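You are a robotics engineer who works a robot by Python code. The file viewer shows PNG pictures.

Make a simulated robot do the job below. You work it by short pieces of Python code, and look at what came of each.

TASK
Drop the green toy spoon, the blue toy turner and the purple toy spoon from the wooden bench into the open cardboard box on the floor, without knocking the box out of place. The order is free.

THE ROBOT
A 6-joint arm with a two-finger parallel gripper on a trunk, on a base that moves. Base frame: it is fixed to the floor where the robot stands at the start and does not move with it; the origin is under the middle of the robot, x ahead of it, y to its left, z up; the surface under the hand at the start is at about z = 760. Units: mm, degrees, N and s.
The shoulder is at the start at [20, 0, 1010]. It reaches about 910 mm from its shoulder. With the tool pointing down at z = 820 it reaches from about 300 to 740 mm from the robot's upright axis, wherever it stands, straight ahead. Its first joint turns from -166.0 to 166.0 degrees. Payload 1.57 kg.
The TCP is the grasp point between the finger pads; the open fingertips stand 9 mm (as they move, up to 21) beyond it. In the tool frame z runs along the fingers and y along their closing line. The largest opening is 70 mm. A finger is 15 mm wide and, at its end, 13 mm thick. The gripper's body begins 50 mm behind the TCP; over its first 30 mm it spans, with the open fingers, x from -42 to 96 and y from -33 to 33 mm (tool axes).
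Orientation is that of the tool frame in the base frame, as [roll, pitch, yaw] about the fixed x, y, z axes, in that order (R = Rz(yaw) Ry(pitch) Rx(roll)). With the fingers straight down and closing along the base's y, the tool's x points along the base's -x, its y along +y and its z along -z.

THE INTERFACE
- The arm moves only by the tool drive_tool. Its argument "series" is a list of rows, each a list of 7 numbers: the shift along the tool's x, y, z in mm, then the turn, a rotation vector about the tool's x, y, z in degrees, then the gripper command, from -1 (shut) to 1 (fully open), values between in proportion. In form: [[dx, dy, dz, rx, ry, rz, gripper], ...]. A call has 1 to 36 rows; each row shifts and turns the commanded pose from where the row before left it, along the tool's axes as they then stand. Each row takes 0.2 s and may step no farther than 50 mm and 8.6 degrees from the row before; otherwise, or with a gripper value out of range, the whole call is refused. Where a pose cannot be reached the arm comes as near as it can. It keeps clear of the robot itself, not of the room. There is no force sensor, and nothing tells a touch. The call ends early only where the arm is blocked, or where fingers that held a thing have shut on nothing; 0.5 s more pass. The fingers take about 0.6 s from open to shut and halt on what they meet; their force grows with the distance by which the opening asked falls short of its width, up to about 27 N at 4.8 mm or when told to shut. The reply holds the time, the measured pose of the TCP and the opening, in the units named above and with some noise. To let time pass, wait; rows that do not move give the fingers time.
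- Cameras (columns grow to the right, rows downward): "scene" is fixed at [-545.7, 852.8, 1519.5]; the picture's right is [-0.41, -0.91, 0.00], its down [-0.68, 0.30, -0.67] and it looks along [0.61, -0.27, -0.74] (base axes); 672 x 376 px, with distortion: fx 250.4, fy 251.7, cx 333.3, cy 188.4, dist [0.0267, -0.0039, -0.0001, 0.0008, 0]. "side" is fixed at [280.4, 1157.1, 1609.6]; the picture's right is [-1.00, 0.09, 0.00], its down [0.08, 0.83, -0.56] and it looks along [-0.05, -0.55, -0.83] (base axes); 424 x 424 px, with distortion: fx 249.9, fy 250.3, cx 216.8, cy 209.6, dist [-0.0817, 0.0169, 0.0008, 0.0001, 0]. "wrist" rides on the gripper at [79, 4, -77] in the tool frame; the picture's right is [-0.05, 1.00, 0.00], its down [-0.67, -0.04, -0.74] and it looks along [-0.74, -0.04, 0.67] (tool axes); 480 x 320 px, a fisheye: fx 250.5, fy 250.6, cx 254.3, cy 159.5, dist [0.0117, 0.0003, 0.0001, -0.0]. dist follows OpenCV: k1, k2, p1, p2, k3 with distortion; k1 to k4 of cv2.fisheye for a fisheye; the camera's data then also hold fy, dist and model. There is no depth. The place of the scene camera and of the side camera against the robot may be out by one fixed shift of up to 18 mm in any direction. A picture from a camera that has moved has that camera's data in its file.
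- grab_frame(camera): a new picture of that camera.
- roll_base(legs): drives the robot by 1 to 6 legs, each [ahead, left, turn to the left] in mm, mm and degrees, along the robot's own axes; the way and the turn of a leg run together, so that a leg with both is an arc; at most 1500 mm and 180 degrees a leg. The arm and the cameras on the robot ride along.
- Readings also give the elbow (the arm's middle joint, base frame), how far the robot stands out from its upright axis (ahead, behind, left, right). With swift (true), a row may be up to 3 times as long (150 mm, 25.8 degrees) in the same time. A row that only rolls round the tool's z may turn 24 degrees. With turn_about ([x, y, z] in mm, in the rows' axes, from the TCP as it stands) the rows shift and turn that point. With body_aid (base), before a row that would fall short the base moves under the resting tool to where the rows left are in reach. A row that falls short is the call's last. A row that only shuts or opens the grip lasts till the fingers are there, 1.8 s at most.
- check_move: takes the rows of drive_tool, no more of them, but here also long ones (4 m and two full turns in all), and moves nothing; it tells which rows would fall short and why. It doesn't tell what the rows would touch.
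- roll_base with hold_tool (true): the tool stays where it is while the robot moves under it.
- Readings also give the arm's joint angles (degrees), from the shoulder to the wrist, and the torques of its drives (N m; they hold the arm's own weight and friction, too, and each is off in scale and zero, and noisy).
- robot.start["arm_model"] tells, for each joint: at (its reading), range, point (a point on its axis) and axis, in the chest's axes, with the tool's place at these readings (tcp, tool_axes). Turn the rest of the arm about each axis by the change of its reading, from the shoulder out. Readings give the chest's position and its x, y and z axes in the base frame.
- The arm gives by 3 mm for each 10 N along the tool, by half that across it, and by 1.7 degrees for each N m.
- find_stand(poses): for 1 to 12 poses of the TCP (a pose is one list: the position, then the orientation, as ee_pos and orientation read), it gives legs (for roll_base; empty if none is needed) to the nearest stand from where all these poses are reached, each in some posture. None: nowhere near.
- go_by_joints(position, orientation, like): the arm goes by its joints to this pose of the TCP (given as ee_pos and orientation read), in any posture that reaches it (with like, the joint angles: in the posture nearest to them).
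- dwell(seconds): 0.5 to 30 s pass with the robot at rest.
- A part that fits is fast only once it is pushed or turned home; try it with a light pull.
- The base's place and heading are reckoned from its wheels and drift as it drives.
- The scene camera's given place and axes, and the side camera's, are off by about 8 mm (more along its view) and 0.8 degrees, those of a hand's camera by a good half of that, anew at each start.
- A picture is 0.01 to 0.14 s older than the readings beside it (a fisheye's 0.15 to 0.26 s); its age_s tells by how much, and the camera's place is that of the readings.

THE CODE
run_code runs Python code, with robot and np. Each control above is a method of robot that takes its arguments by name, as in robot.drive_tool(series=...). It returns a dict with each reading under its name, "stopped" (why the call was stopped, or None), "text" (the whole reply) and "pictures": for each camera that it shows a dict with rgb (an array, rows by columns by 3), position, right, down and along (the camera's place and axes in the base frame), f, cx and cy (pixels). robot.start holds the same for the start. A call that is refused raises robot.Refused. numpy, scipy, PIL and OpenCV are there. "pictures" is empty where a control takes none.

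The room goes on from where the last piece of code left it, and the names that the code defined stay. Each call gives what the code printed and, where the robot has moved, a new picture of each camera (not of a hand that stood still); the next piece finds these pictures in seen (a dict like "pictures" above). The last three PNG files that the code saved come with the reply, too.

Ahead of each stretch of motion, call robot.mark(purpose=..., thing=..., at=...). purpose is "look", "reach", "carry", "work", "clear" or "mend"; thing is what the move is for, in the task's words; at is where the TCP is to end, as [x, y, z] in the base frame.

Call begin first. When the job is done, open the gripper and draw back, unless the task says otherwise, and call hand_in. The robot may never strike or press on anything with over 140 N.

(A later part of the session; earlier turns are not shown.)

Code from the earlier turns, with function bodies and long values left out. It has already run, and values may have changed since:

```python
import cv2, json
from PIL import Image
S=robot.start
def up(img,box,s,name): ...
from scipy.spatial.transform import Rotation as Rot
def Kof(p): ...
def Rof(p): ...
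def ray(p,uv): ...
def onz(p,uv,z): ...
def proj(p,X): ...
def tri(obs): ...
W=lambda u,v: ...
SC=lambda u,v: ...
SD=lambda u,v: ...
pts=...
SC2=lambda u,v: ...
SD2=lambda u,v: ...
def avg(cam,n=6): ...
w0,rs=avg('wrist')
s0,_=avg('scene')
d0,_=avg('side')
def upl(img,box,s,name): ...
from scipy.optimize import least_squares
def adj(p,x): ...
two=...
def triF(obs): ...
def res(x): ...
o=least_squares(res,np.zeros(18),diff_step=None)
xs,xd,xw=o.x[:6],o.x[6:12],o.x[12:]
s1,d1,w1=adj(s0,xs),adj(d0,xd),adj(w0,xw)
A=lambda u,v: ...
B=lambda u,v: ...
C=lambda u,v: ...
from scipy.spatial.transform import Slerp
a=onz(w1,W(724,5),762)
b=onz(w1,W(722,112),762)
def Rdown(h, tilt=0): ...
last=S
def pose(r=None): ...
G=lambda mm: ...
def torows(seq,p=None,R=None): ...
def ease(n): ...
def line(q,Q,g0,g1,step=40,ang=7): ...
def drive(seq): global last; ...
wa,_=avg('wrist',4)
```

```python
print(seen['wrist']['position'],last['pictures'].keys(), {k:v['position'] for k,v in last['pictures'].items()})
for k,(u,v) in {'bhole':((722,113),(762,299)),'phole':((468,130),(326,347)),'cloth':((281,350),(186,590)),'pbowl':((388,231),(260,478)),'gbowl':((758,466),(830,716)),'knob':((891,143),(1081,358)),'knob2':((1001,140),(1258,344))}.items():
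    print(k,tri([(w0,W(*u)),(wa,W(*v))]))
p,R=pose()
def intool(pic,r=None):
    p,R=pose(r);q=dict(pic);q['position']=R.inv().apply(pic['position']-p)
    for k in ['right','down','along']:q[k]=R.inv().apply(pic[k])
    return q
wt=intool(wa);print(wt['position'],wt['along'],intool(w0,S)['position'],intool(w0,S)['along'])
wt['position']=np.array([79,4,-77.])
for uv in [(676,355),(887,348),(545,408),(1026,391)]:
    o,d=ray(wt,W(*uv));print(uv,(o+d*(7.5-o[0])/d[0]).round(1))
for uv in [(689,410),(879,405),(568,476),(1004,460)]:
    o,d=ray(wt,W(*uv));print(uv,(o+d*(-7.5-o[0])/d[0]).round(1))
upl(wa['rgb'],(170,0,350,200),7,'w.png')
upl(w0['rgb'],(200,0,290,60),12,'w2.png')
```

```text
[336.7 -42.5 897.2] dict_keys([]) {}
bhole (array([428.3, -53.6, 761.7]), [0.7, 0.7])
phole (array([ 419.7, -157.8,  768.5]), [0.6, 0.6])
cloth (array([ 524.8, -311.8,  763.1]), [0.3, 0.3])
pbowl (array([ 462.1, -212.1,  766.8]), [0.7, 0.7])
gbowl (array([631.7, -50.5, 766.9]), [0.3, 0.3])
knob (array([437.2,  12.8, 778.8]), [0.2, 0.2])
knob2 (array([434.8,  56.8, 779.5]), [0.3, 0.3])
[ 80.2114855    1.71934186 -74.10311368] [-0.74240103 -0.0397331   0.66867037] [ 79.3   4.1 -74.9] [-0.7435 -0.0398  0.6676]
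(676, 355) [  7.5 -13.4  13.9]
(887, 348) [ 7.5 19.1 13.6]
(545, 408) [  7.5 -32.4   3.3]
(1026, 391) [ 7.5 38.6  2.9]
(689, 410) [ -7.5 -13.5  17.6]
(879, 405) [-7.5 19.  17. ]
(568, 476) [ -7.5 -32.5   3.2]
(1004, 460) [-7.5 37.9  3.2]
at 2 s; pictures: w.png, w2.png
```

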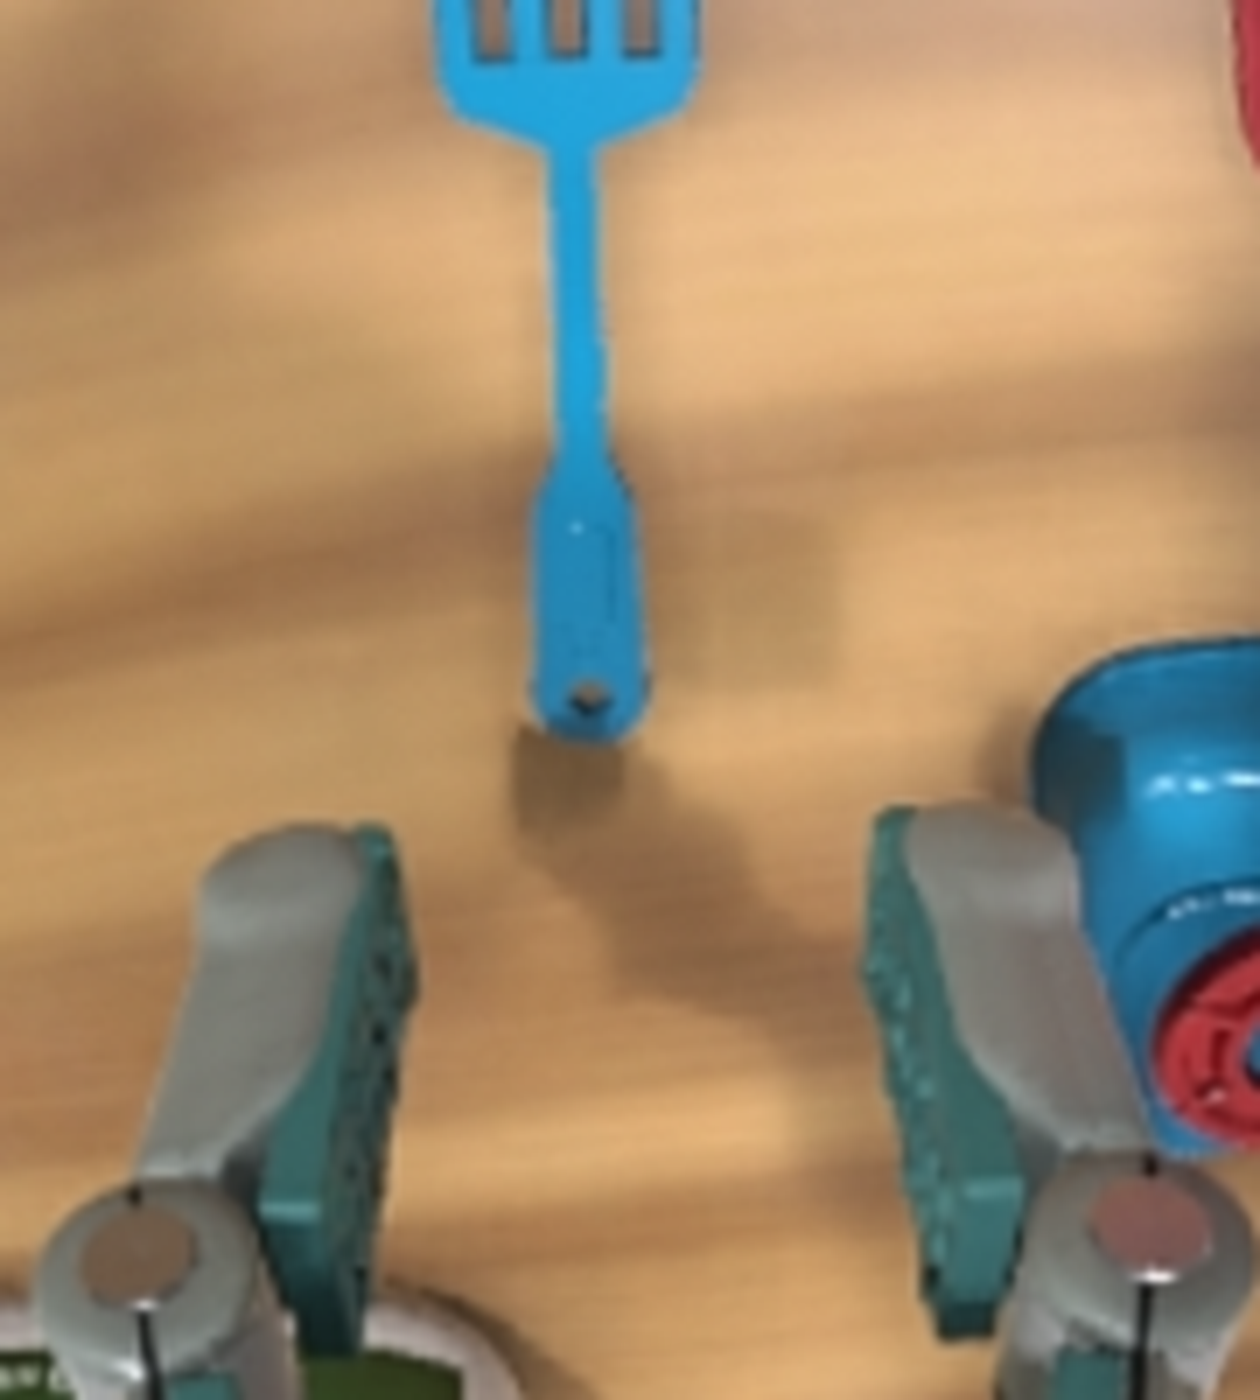

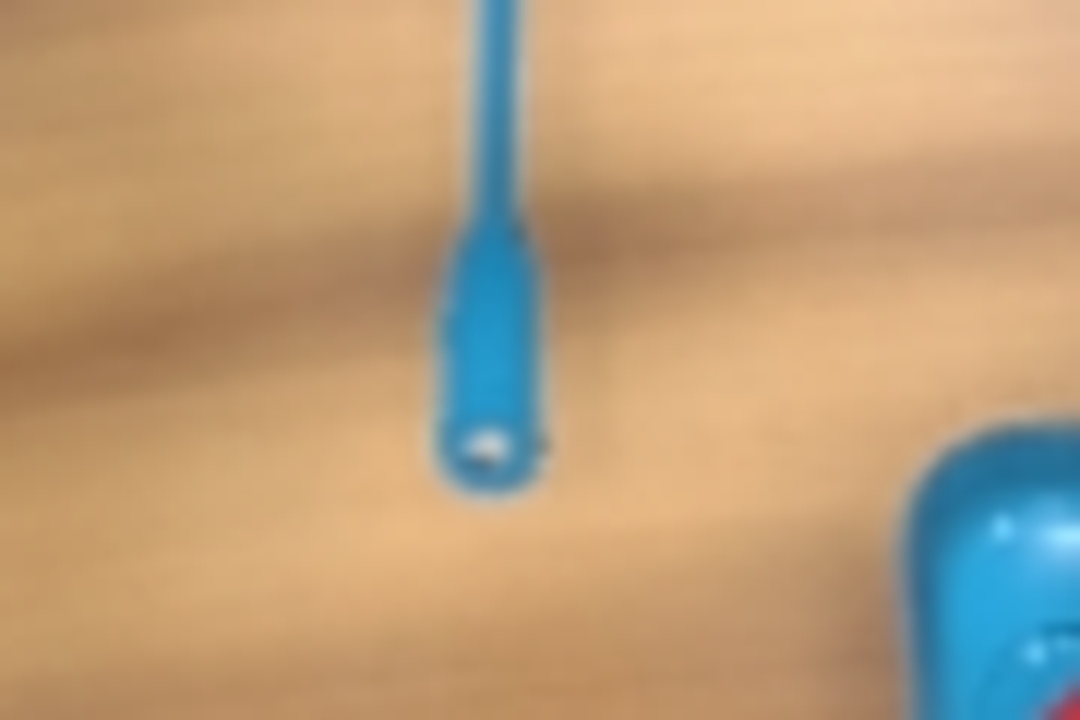

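```python
c=robot.check_move(series=[[0,0,40,0,0,0,G(30)]]);print(c)
from scipy import ndimage as ndi
def samp(pic,X,im):
    uv=proj(pic,X);return ndi.map_coordinates(im,[uv[:,1],uv[:,0]],order=1,mode='nearest'),uv
def ortho(pic,z,x0,x1,y0,y1,s=4):
    xs_=np.arange(x1,x0,-1/s);ys_=np.arange(y1,y0,-1/s);X,Y=np.meshgrid(xs_,ys_,indexing='ij')
    uv=proj(pic,np.c_[X.ravel(),Y.ravel(),np.full(X.size,z)]).reshape(*X.shape,2).astype(np.float32)
    return cv2.remap(pic['rgb'],uv[...,0],uv[...,1],cv2.INTER_CUBIC)
def wood(im):
    h=cv2.cvtColor(im,cv2.COLOR_RGB2HSV);return ndi.binary_erosion((h[...,0]>7)&(h[...,0]<21)&(h[...,1]>70),iterations=4)
def hp(im,m):
    g=np.log(im.astype(float).mean(2)+1);f=lambda s:ndi.gaussian_filter(g*m,s)/(ndi.gaussian_filter(m*1.,s)+1e-6);return f(1)-f(5)
for z in range(754,772,2):
    a=ortho(w0,z,380,580,-300,200,1);b=ortho(wa,z,380,580,-300,200,1);m=wood(a)&wood(b)
    print(z,np.corrcoef(hp(a,m)[m],hp(b,m)[m])[0,1].round(3))
Image.fromarray(np.vstack([ortho(w0,763,340,520,-260,100),ortho(wa,763,340,520,-260,100)])).save('o.png')
for uv in [(762,299),(761,225),(757,190),(754,70),(739,260),(785,260)]: print(onz(wa,W(*uv),764).round(1))
# finger joint caps for scale
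for uv in [(418,610),(1160,594),(568,537),(1003,526)]:
    o,d=ray(wt,W(*uv));print(uv,(o+d*(7.5-o[0])/d[0]).round(1))
```

```text
{'stopped': None, 'text': 'every row is in reach', 'every row is in reach': '', 'pictures': {}}
754 0.494
756 0.625
758 0.752
760 0.846
762 0.878
764 0.825
766 0.689
768 0.514
770 0.34
[426.8 -54.1 764. ]
[408.9 -52.1 764. ]
[401.  -51.9 764. ]
[376.7 -49.3 764. ]
[416.5 -57.6 764. ]
[417.6 -48.2 764. ]
(418, 610) [  7.5 -42.4 -32.1]
(1160, 594) [  7.5  47.4 -33.2]
(568, 537) [  7.5 -24.3 -21.1]
(1003, 526) [  7.5  29.5 -21.7]
at 2 s; pictures: scene, wrist, side, o.png
```

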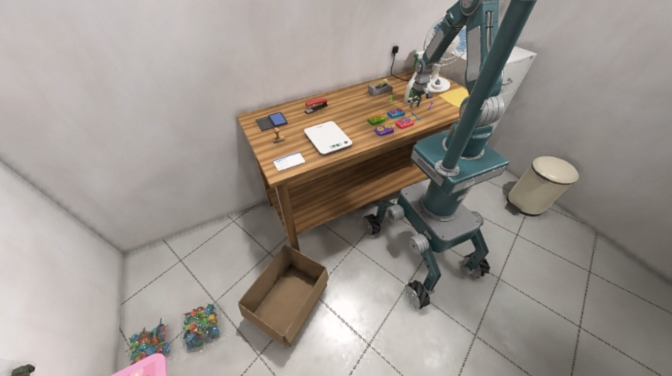

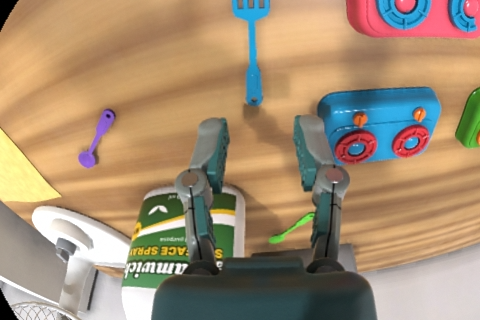

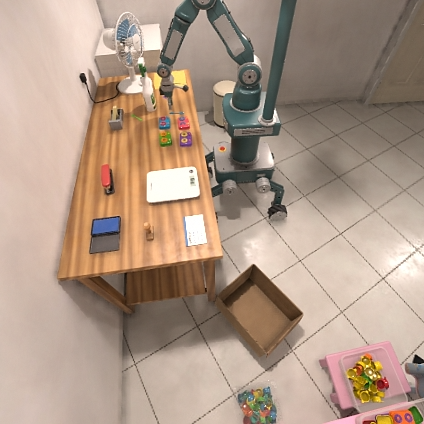

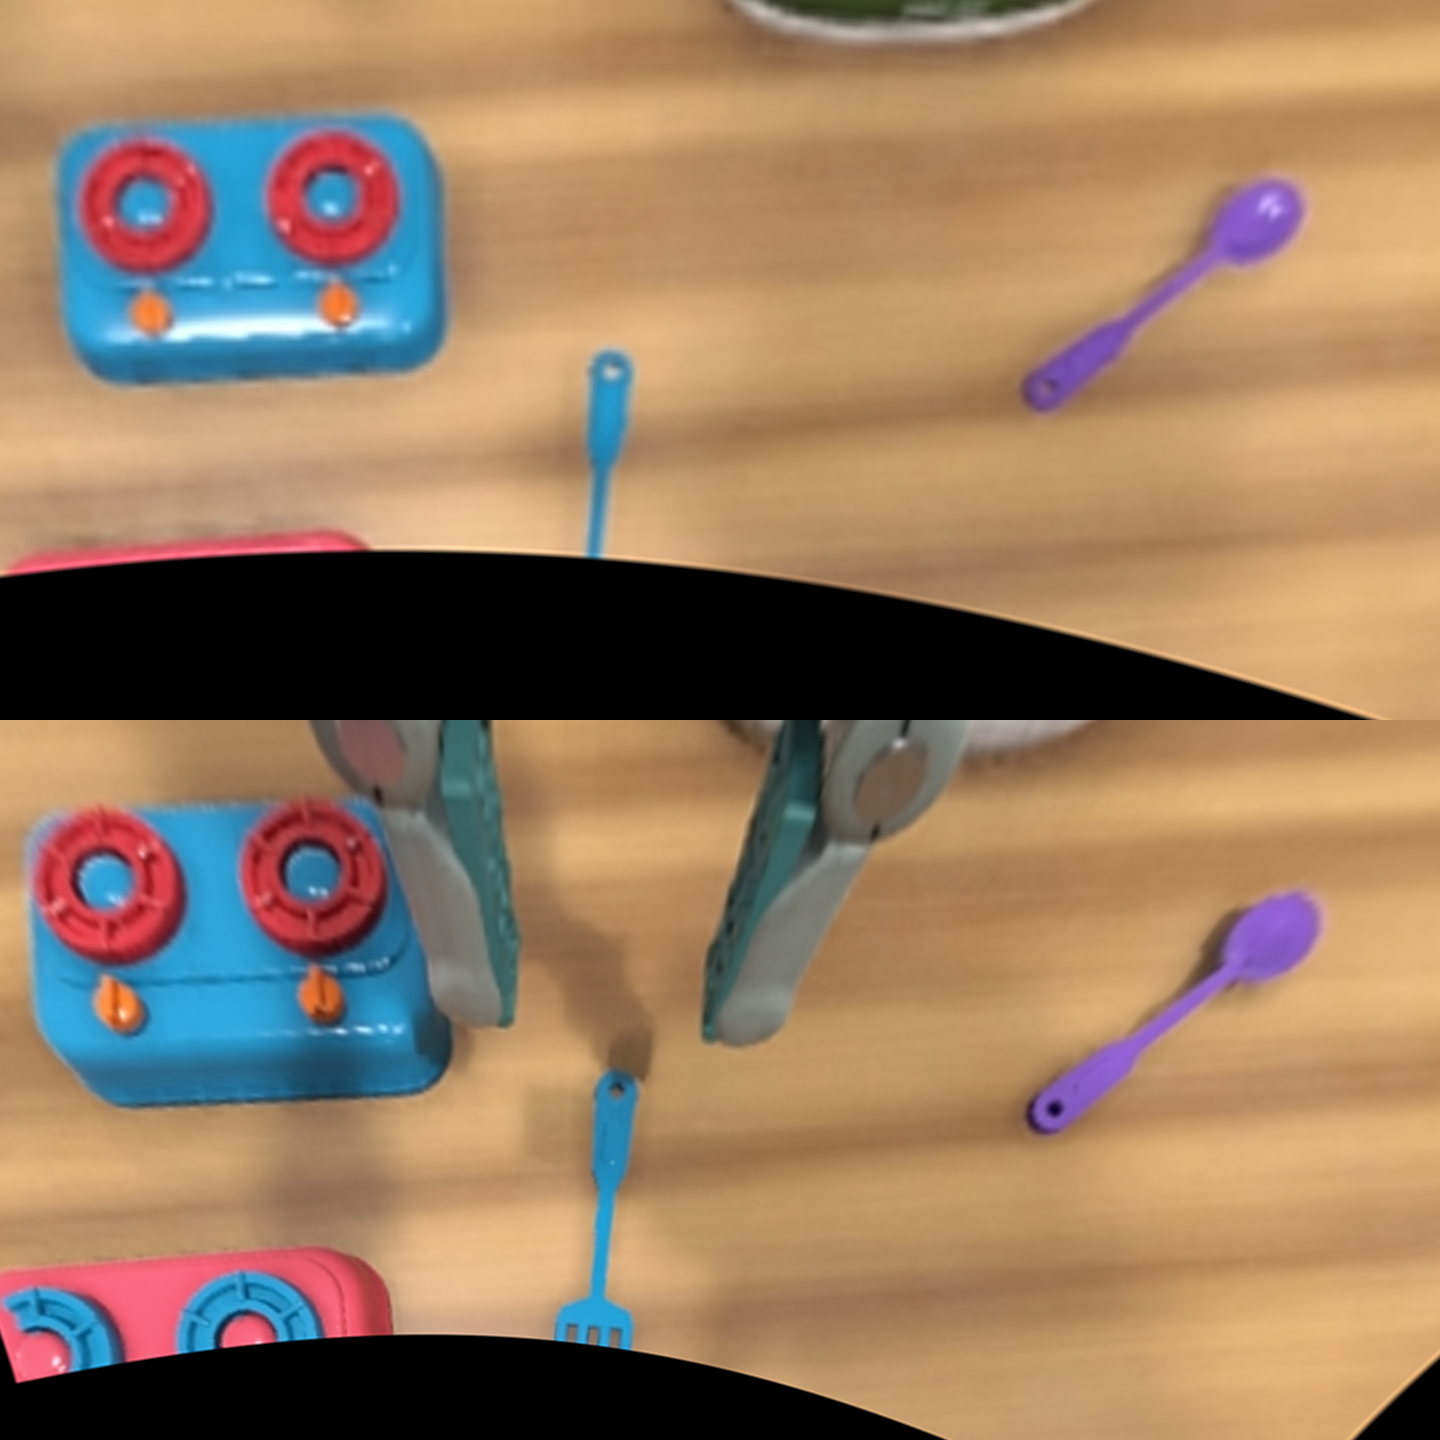

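```python
p,R=pose()
r=drive(line(p+[-2,-3.6,-40],Rdown(-5.3),G(30),G(30),step=18))
wb,_=avg('wrist',4);print(wb['position'])
upl(wb['rgb'],(170,0,350,200),6,'w.png')
```

```text
t: 3.6
ee_pos: [415.2, -55.9, 785.6]
orientation: [180.0, -0.3, 174.6]
finger_gap: 31.8
joint angles: [8.2, 32.6, 0.0, 125.2, 0.5, 22.3, -3.1]
joint torques: [1.17, -17.95, -0.08, -5.03, -0.07, 0.11, -0.05]
elbow: [246.0, -31.6, 1296.0]
joints allow a turn about the tool's z of: [170.0, -170.0]
robot x, y, heading: [-2.7, -3.7, 0.0]
stands out: [466.0, 325.0, 308.0, 285.0]
chest position: [0.5, -0.2, 1010.1]
chest axes: [[1.0, 0.0, -0.0012], [0.0, 1.0, -0.0005], [0.0012, 0.0005, 1.0]]
[335.9 -44.4 862.7]
at 4 s; pictures: scene, wrist, side, w.png
```

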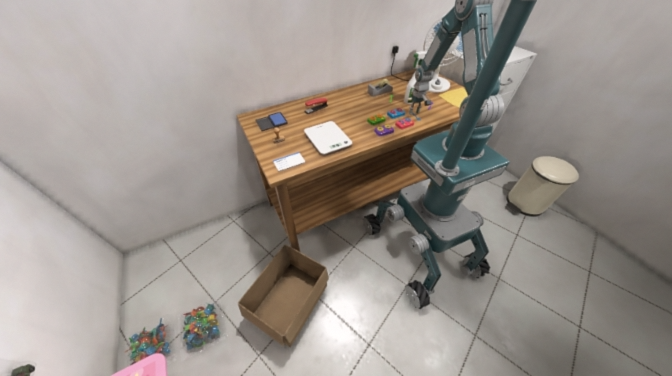

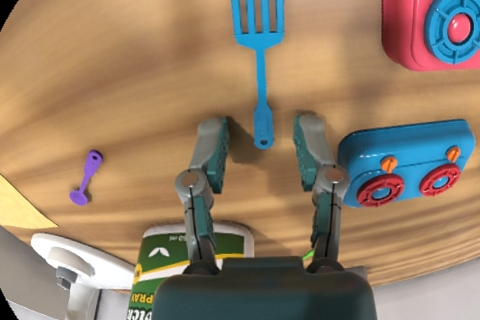

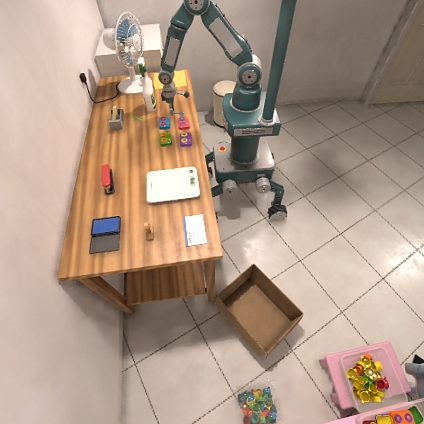

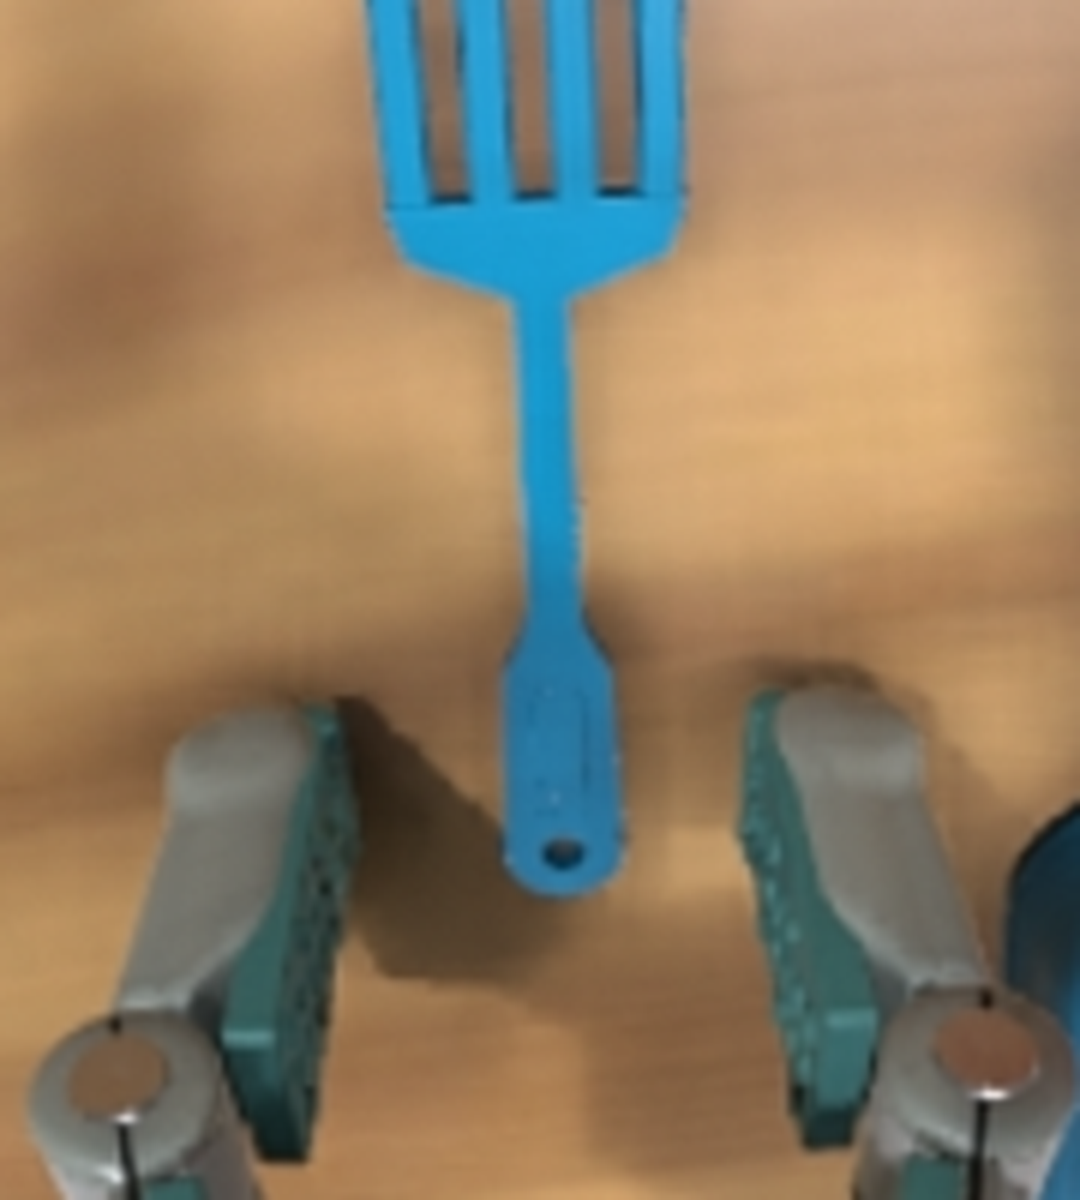

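```python
def campose(pic,p,R):
    q=dict(pic);q['position']=np.array(p)+R.apply([79,4,-77.])
    for k in ['right','down','along']:q[k]=R.apply(wt[k])
    return q
c0=campose(w0,[400,-34.3,981.6],Rdown(0));ca=campose(wa,[416,-52.5,825],Rdown(-4));cb=campose(wb,[414,-56.1,785],Rdown(-5.4))
def planez(a_,b_,box,zs=range(756,772,1)):
    out=[]
    for z in zs:
        a=ortho(a_,z,*box,1);b=ortho(b_,z,*box,1);m=wood(a)&wood(b);ha,hb=hp(a,m),hp(b,m)
        best=max((np.corrcoef(ha[m],np.roll(hb,(i,j),(0,1))[m])[0,1].round(3),i,j) for i in range(-2,3) for j in [0])
        out.append((z,)+tuple(map(float,best)))
    return out
print(planez(c0,ca,(380,580,-300,200)));print(planez(c0,cb,(380,580,-300,200)));print(planez(ca,cb,(360,580,-300,200)))
E=lambda u,v:(170+(u+.5)/6-.5,(v+.5)/6-.5);E7=lambda u,v:(170+(u+.5)/7-.5,(v+.5)/7-.5)
print('hole',tri([(c0,W(722,113)),(ca,W(762,299)),(cb,E(563,853))]))
for z in [760,763,766]:
    print(z,'shadow a',onz(ca,E7(622,735),z).round(1),'shadow b',onz(cb,E(360,698),z).round(1),'tip b',onz(cb,E(334,706),z).round(1),onz(cb,E(357,825),z).round(1),'other',onz(cb,E(755,692),z).round(1),onz(cb,E(740,820),z).round(1))
```

```text
[(756, 0.267, 2.0, 0.0), (757, 0.307, 2.0, 0.0), (758, 0.355, 2.0, 0.0), (759, 0.409, 2.0, 0.0), (760, 0.475, 2.0, 0.0), (761, 0.544, 2.0, 0.0), (762, 0.612, 2.0, 0.0), (763, 0.676, 2.0, 0.0), (764, 0.734, 2.0, 0.0), (765, 0.783, 2.0, 0.0), (766, 0.82, 2.0, 0.0), (767, 0.843, 2.0, 0.0), (768, 0.852, 1.0, 0.0), (769, 0.868, 1.0, 0.0), (770, 0.87, 0.0, 0.0), (771, 0.873, 0.0, 0.0)]
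[(756, 0.09, 2.0, 0.0), (757, 0.153, 2.0, 0.0), (758, 0.23, 2.0, 0.0), (759, 0.327, 2.0, 0.0), (760, 0.446, 2.0, 0.0), (761, 0.574, 2.0, 0.0), (762, 0.69, 2.0, 0.0), (763, 0.78, 2.0, 0.0), (764, 0.824, 2.0, 0.0), (765, 0.851, 1.0, 0.0), (766, 0.862, 0.0, 0.0), (767, 0.854, -1.0, 0.0), (768, 0.829, -2.0, 0.0), (769, 0.769, -2.0, 0.0), (770, 0.653, -2.0, 0.0), (771, 0.51, -2.0, 0.0)]
[(756, 0.825, 1.0, 0.0), (757, 0.835, 1.0, 0.0), (758, 0.836, 1.0, 0.0), (759, 0.843, 0.0, 0.0), (760, 0.843, 0.0, 0.0), (761, 0.833, 0.0, 0.0), (762, 0.831, -1.0, 0.0), (763, 0.823, -1.0, 0.0), (764, 0.806, -2.0, 0.0), (765, 0.798, -2.0, 0.0), (766, 0.777, -2.0, 0.0), (767, 0.745, -2.0, 0.0), (768, 0.711, -2.0, 0.0), (769, 0.664, -2.0, 0.0), (770, 0.613, -2.0, 0.0), (771, 0.558, -2.0, 0.0)]
hole (array([427. , -53.5, 767.9]), [1.1, 1.5, 0.6])
760 shadow a [438.3 -52.6 760. ] shadow b [412.8 -69.  760. ] tip b [413.3 -71.4 760. ] [427.4 -72.5 760. ] other [417.  -35.3 760. ] [431.9 -37.2 760. ]
763 shadow a [436.1 -52.4 763. ] shadow b [410.5 -68.3 763. ] tip b [411.  -70.6 763. ] [424.7 -71.7 763. ] other [414.6 -35.6 763. ] [429.1 -37.4 763. ]
766 shadow a [434.  -52.2 766. ] shadow b [408.2 -67.6 766. ] tip b [408.7 -69.9 766. ] [422.  -70.9 766. ] other [412.2 -35.8 766. ] [426.3 -37.7 766. ]
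at 4 s; pictures: none, as the robot has not moved
```

```python
cmd=[np.array([414,-56.1,785.]),Rdown(-5.4)]
def meas(r=None):
    r=r or last
    return np.array(r['ee_pos'],float),Rot.from_euler('xyz',r['orientation'],degrees=True)
def pose(r=None): return cmd[0].copy(),cmd[1]
def drive(seq):
    global last
    last=robot.drive_tool(series=torows(seq));cmd[0]=np.array(seq[-1][0],float);cmd[1]=seq[-1][1]
    print(last['stopped'],'| cmd',cmd[0].round(1),'ee',last['ee_pos'],last['orientation'],'gap',last['finger_gap'],'q',last['joint angles'],'tau',last['joint torques']);return last
p,R=pose();q=p+[0,0.5,-3.8]
drive([(q,R,G(30)),(q,R,-1)])
wc,_=avg('wrist',3)
upl(wc['rgb'],(170,0,350,200),5,'w.png')
if last['finger_gap']>4:
    robot.mark(purpose='carry',thing='blue toy turner',at=[35,860,380])
    drive(line(q+[-10,25,110],R,-1,-1,step=35))
```

```text
None | cmd [414.  -55.6 781.2] ee [413.7, -57.0, 783.5] [180.0, -0.3, 174.6] gap 0.3 q [8.2, 32.9, 0.0, 125.2, 0.4, 22.1, -3.1] tau [0.98, -17.39, -0.04, -5.48, -0.07, -0.03, -0.05]
at 5 s; pictures: scene, wrist, side, w.png
```

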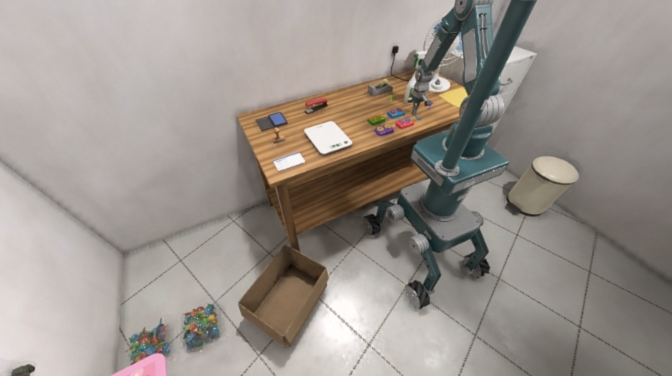

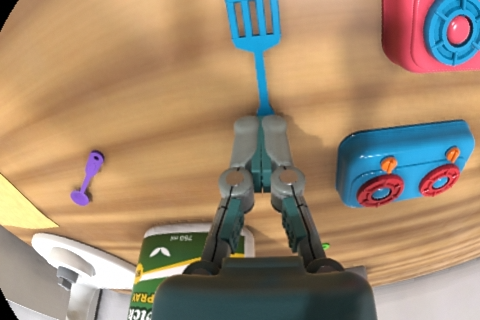

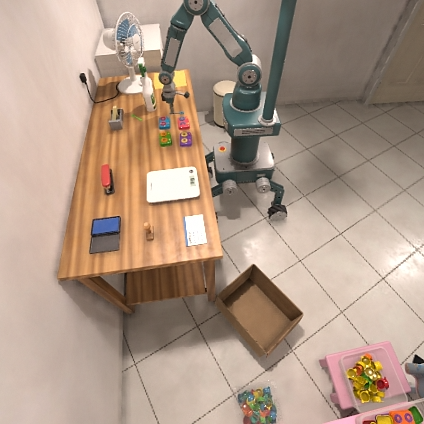

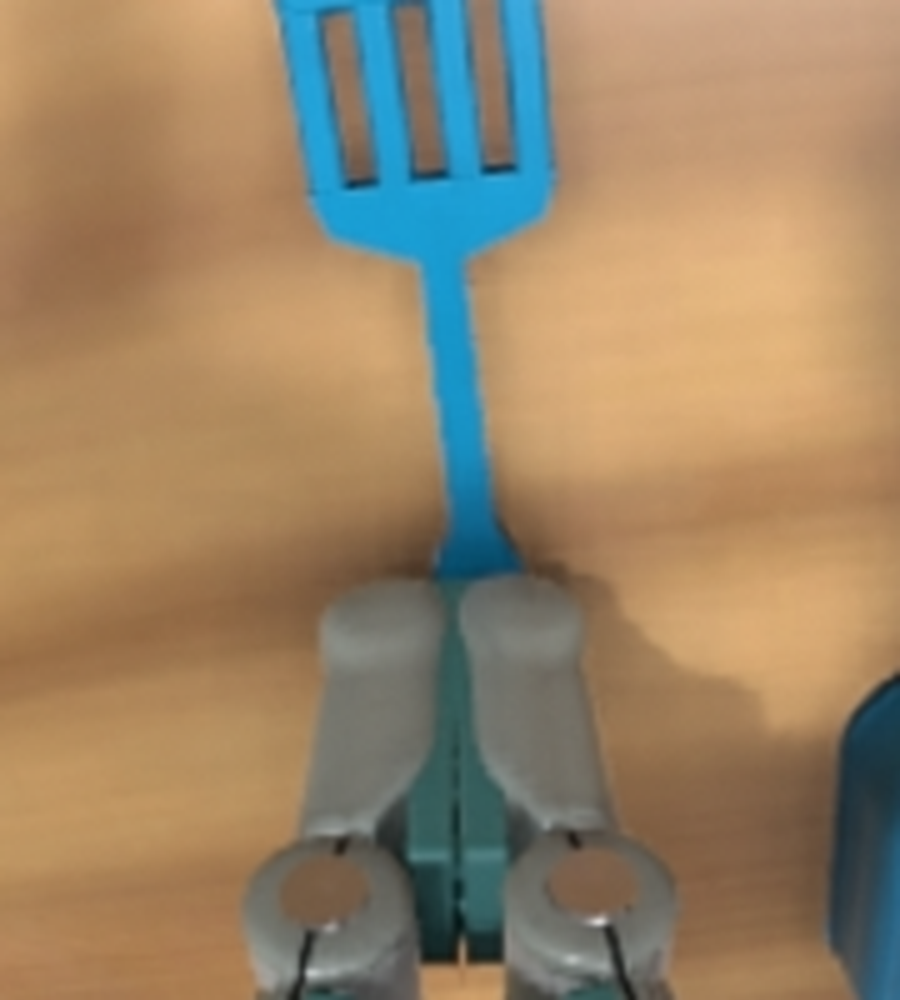

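```python
E5=lambda u,v:(170+(u+.5)/5-.5,(v+.5)/5-.5)
for uv in [(323,891),(594,884)]:
    o,d=ray(wt,E5(*uv));print(uv,(o+d*(7.5-o[0])/d[0]).round(1))
robot.mark(purpose='mend',thing='blue toy turner',at=[414,-54,777])
p,R=pose();q=p+[0,1.8,-4.2];R2=Rdown(-2.5)
drive([(p,R,G(24)),(p+[0,1.8,-2],R2,G(24)),(q,R2,G(24))])
wc,_=avg('wrist',3)
upl(wc['rgb'],(170,0,350,200),6,'w.png')
```

```text
(323, 891) [  7.5  -7.2 -21.2]
(594, 884) [  7.5  12.5 -21.4]
None | cmd [414.  -53.8 777. ] ee [415.7, -52.5, 782.2] [179.7, 0.1, 177.5] gap 24.6 q [8.0, 33.2, 0.0, 125.0, 1.0, 21.8, -6.5] tau [1.64, -13.29, 0.07, -2.43, -0.32, 0.17, -0.07]
at 6 s; pictures: scene, wrist, side, w.png
```

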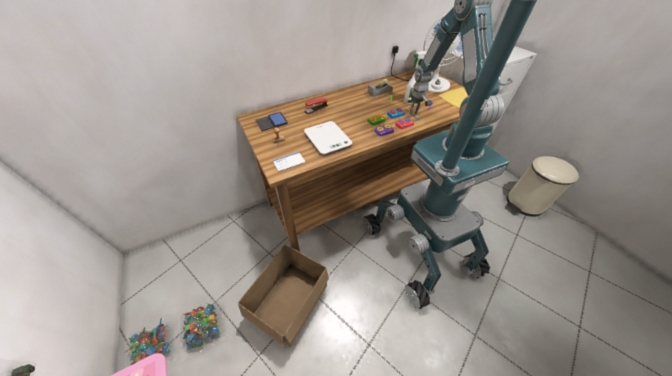

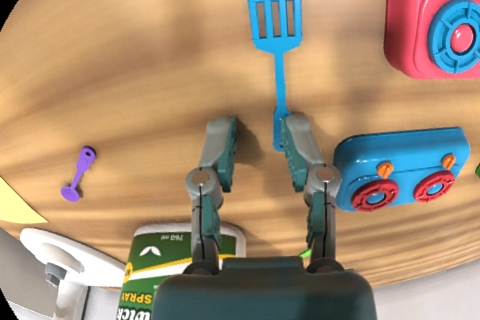

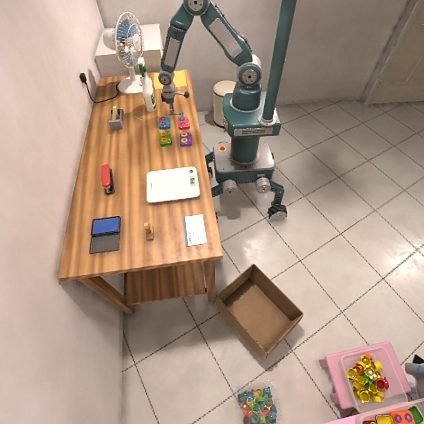

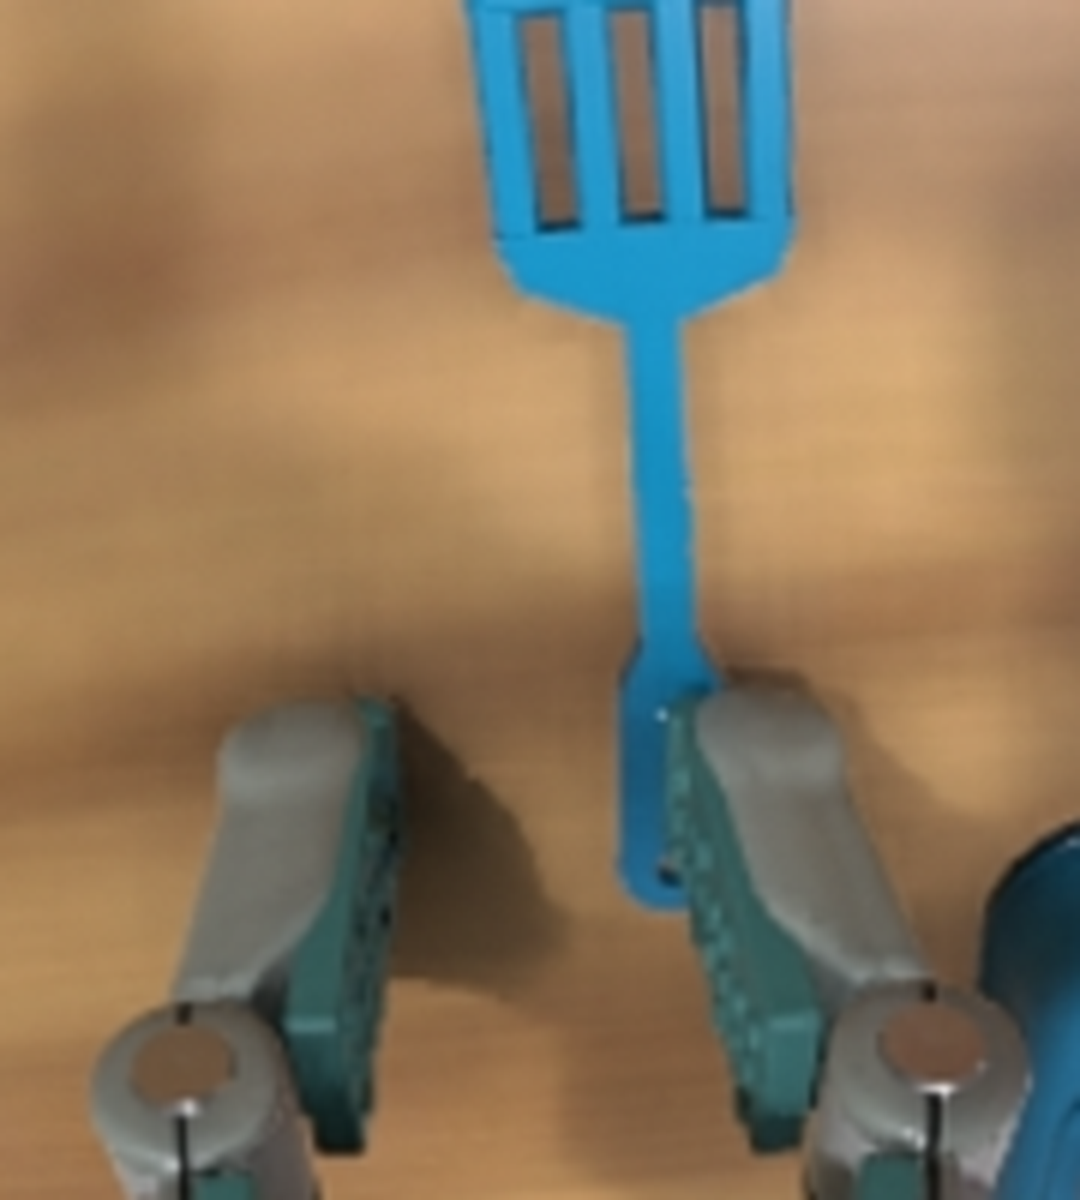

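```python
p,R=pose();R2=Rdown(-2.5)
robot.mark(purpose='mend',thing='blue toy turner',at=[414,-43.5,776.5])
drive([(p+[0,0,7],R2,G(24)),(p+[0,1,12],R2,G(24)),(p+[0,9.5,12],R2,G(24)),(p+[0,10.3,7],R2,G(24)),(p+[0,10.3,2],R2,G(24)),(p+[0,10.3,-0.5],R2,G(24))])
wc,_=avg('wrist',3)
upl(wc['rgb'],(170,0,350,200),6,'w.png')
```

```text
None | cmd [414.  -43.5 776.5] ee [414.1, -44.3, 780.9] [179.9, -0.2, 177.7] gap 24.0 q [6.5, 33.2, 0.0, 125.3, 0.4, 21.7, -4.5] tau [1.36, -14.02, -0.03, -4.42, -0.11, -0.5, -0.03]
at 7 s; pictures: scene, wrist, side, w.png
```

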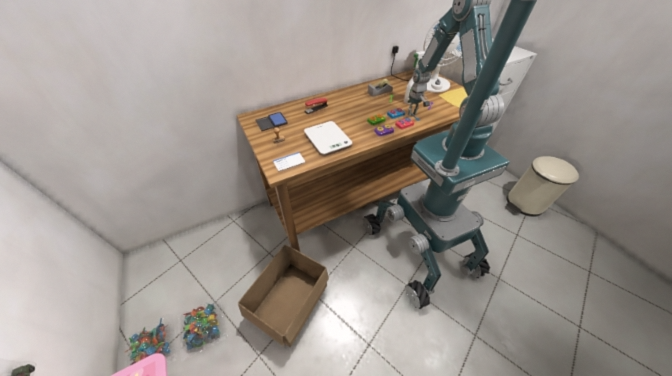

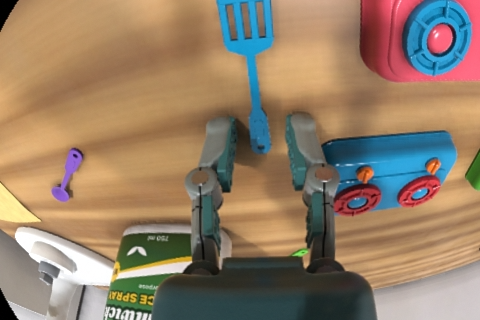

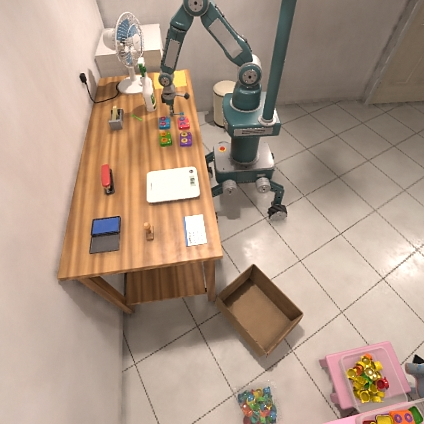

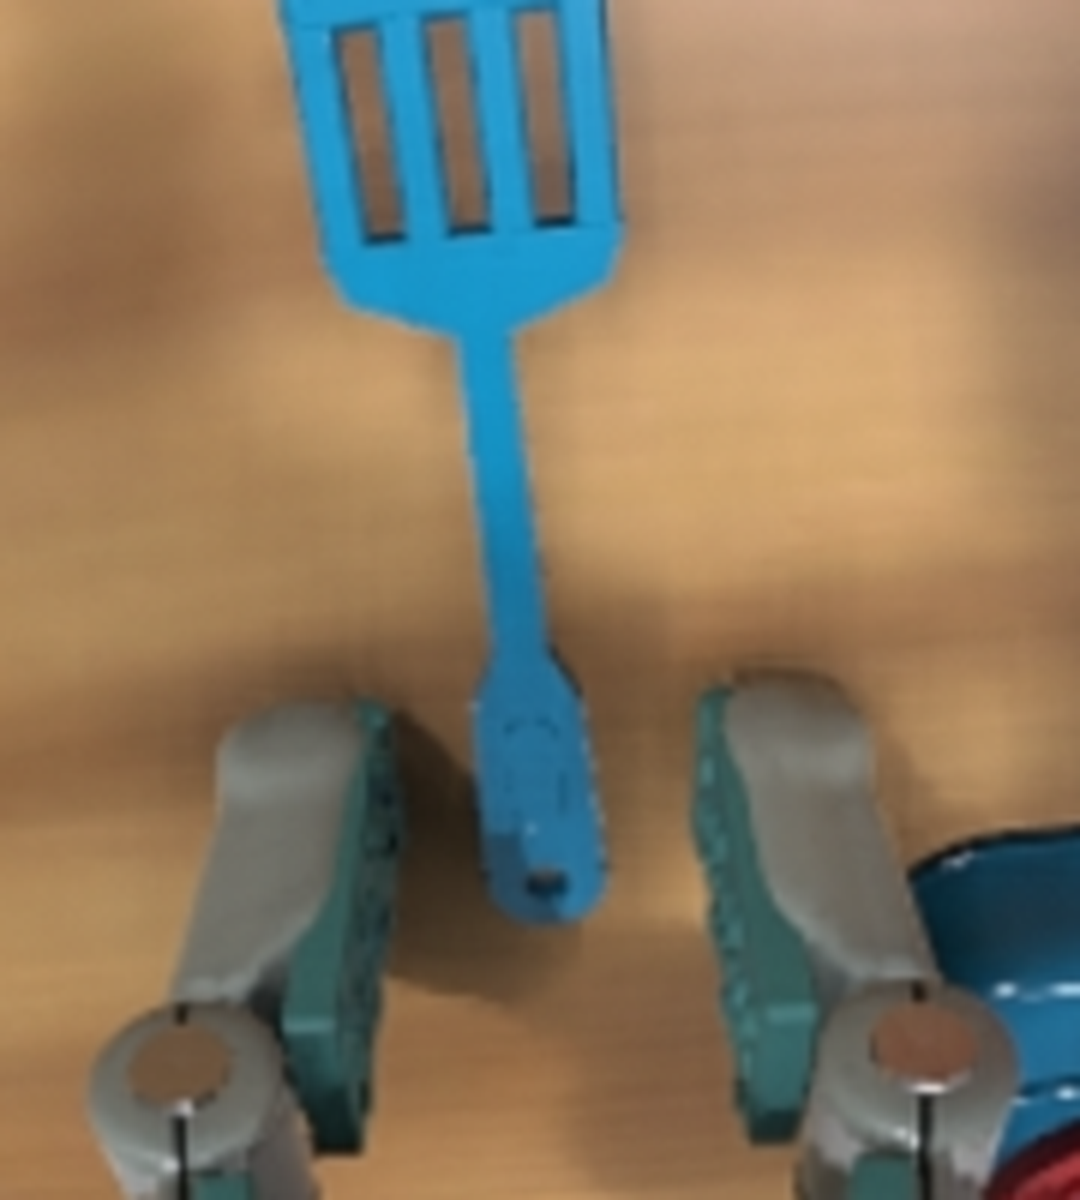

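```python
p,R=pose()
drive([(p,R,G(4))])
wc,_=avg('wrist',3)
upl(wc['rgb'],(170,0,350,200),6,'w.png')
```

```text
None | cmd [414.  -43.5 776.5] ee [416.1, -44.1, 781.8] [-179.9, -0.1, 177.6] gap 10.6 q [6.4, 33.2, 0.0, 125.2, -0.1, 21.6, -4.0] tau [0.01, -14.03, -0.53, -4.42, 0.07, -0.15, -0.13]
at 8 s; pictures: scene, wrist, side, w.png
```

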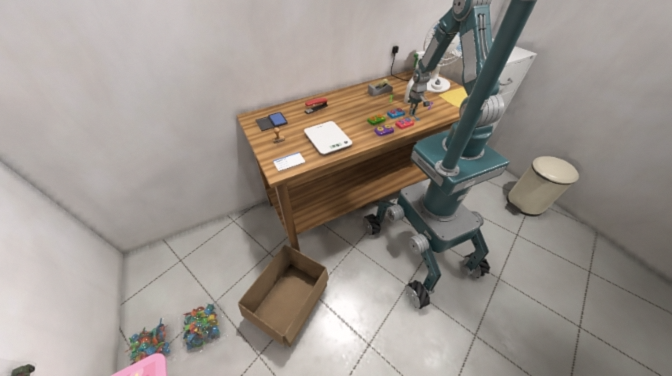

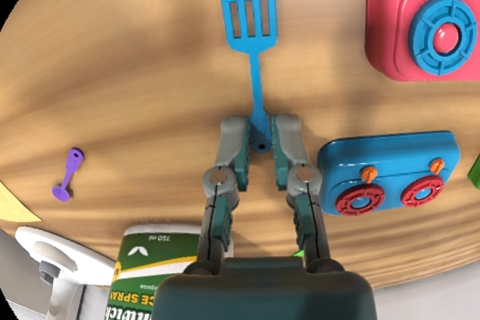

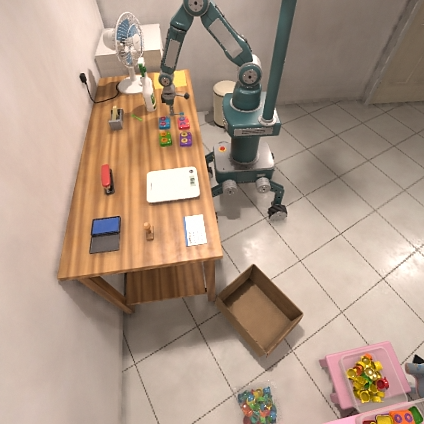

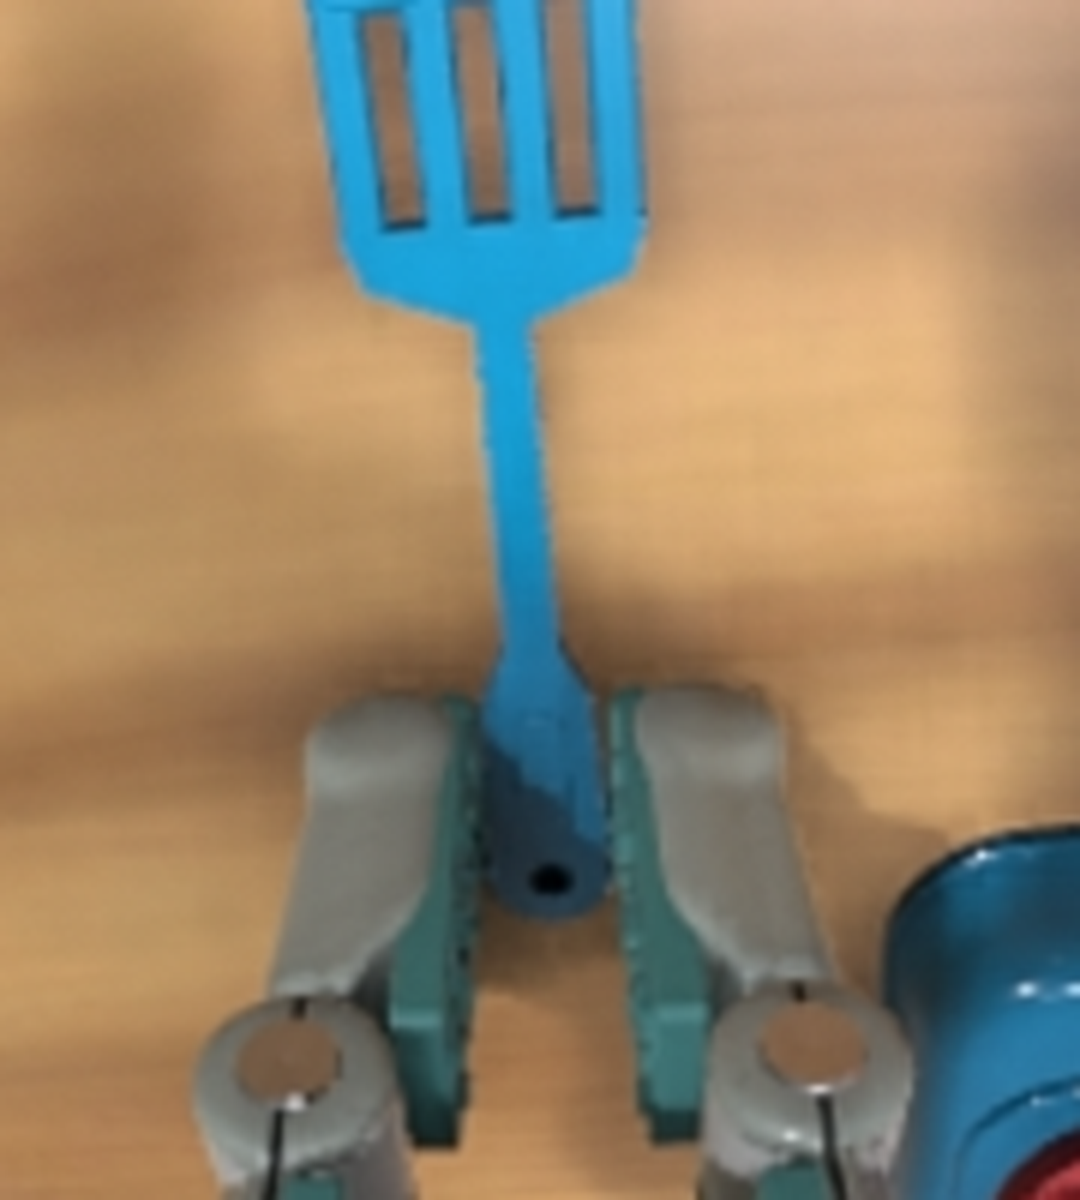

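```python
robot.mark(purpose='carry',thing='blue toy turner',at=[35,860,380])
p,R=pose();g=G(4)
drive([(p+d,R,g) for d in ([0,0,1.5],[0,0,8],[0,0,25],[-1,3,55],[-3,10,88],[-5,20,110],[-6,28,120])])
wc,_=avg('wrist',3)
upl(wc['rgb'],(170,0,350,200),5,'w.png')
```

```text
None | cmd [408.  -15.5 896.5] ee [406.3, -14.9, 897.8] [-179.9, -0.2, 177.6] gap 10.6 q [2.3, 15.8, 0.0, 125.9, -0.1, 38.5, 0.1] tau [1.07, -14.31, -0.2, -7.76, -0.01, -0.04, -0.11]
at 10 s; pictures: scene, wrist, side, w.png
```

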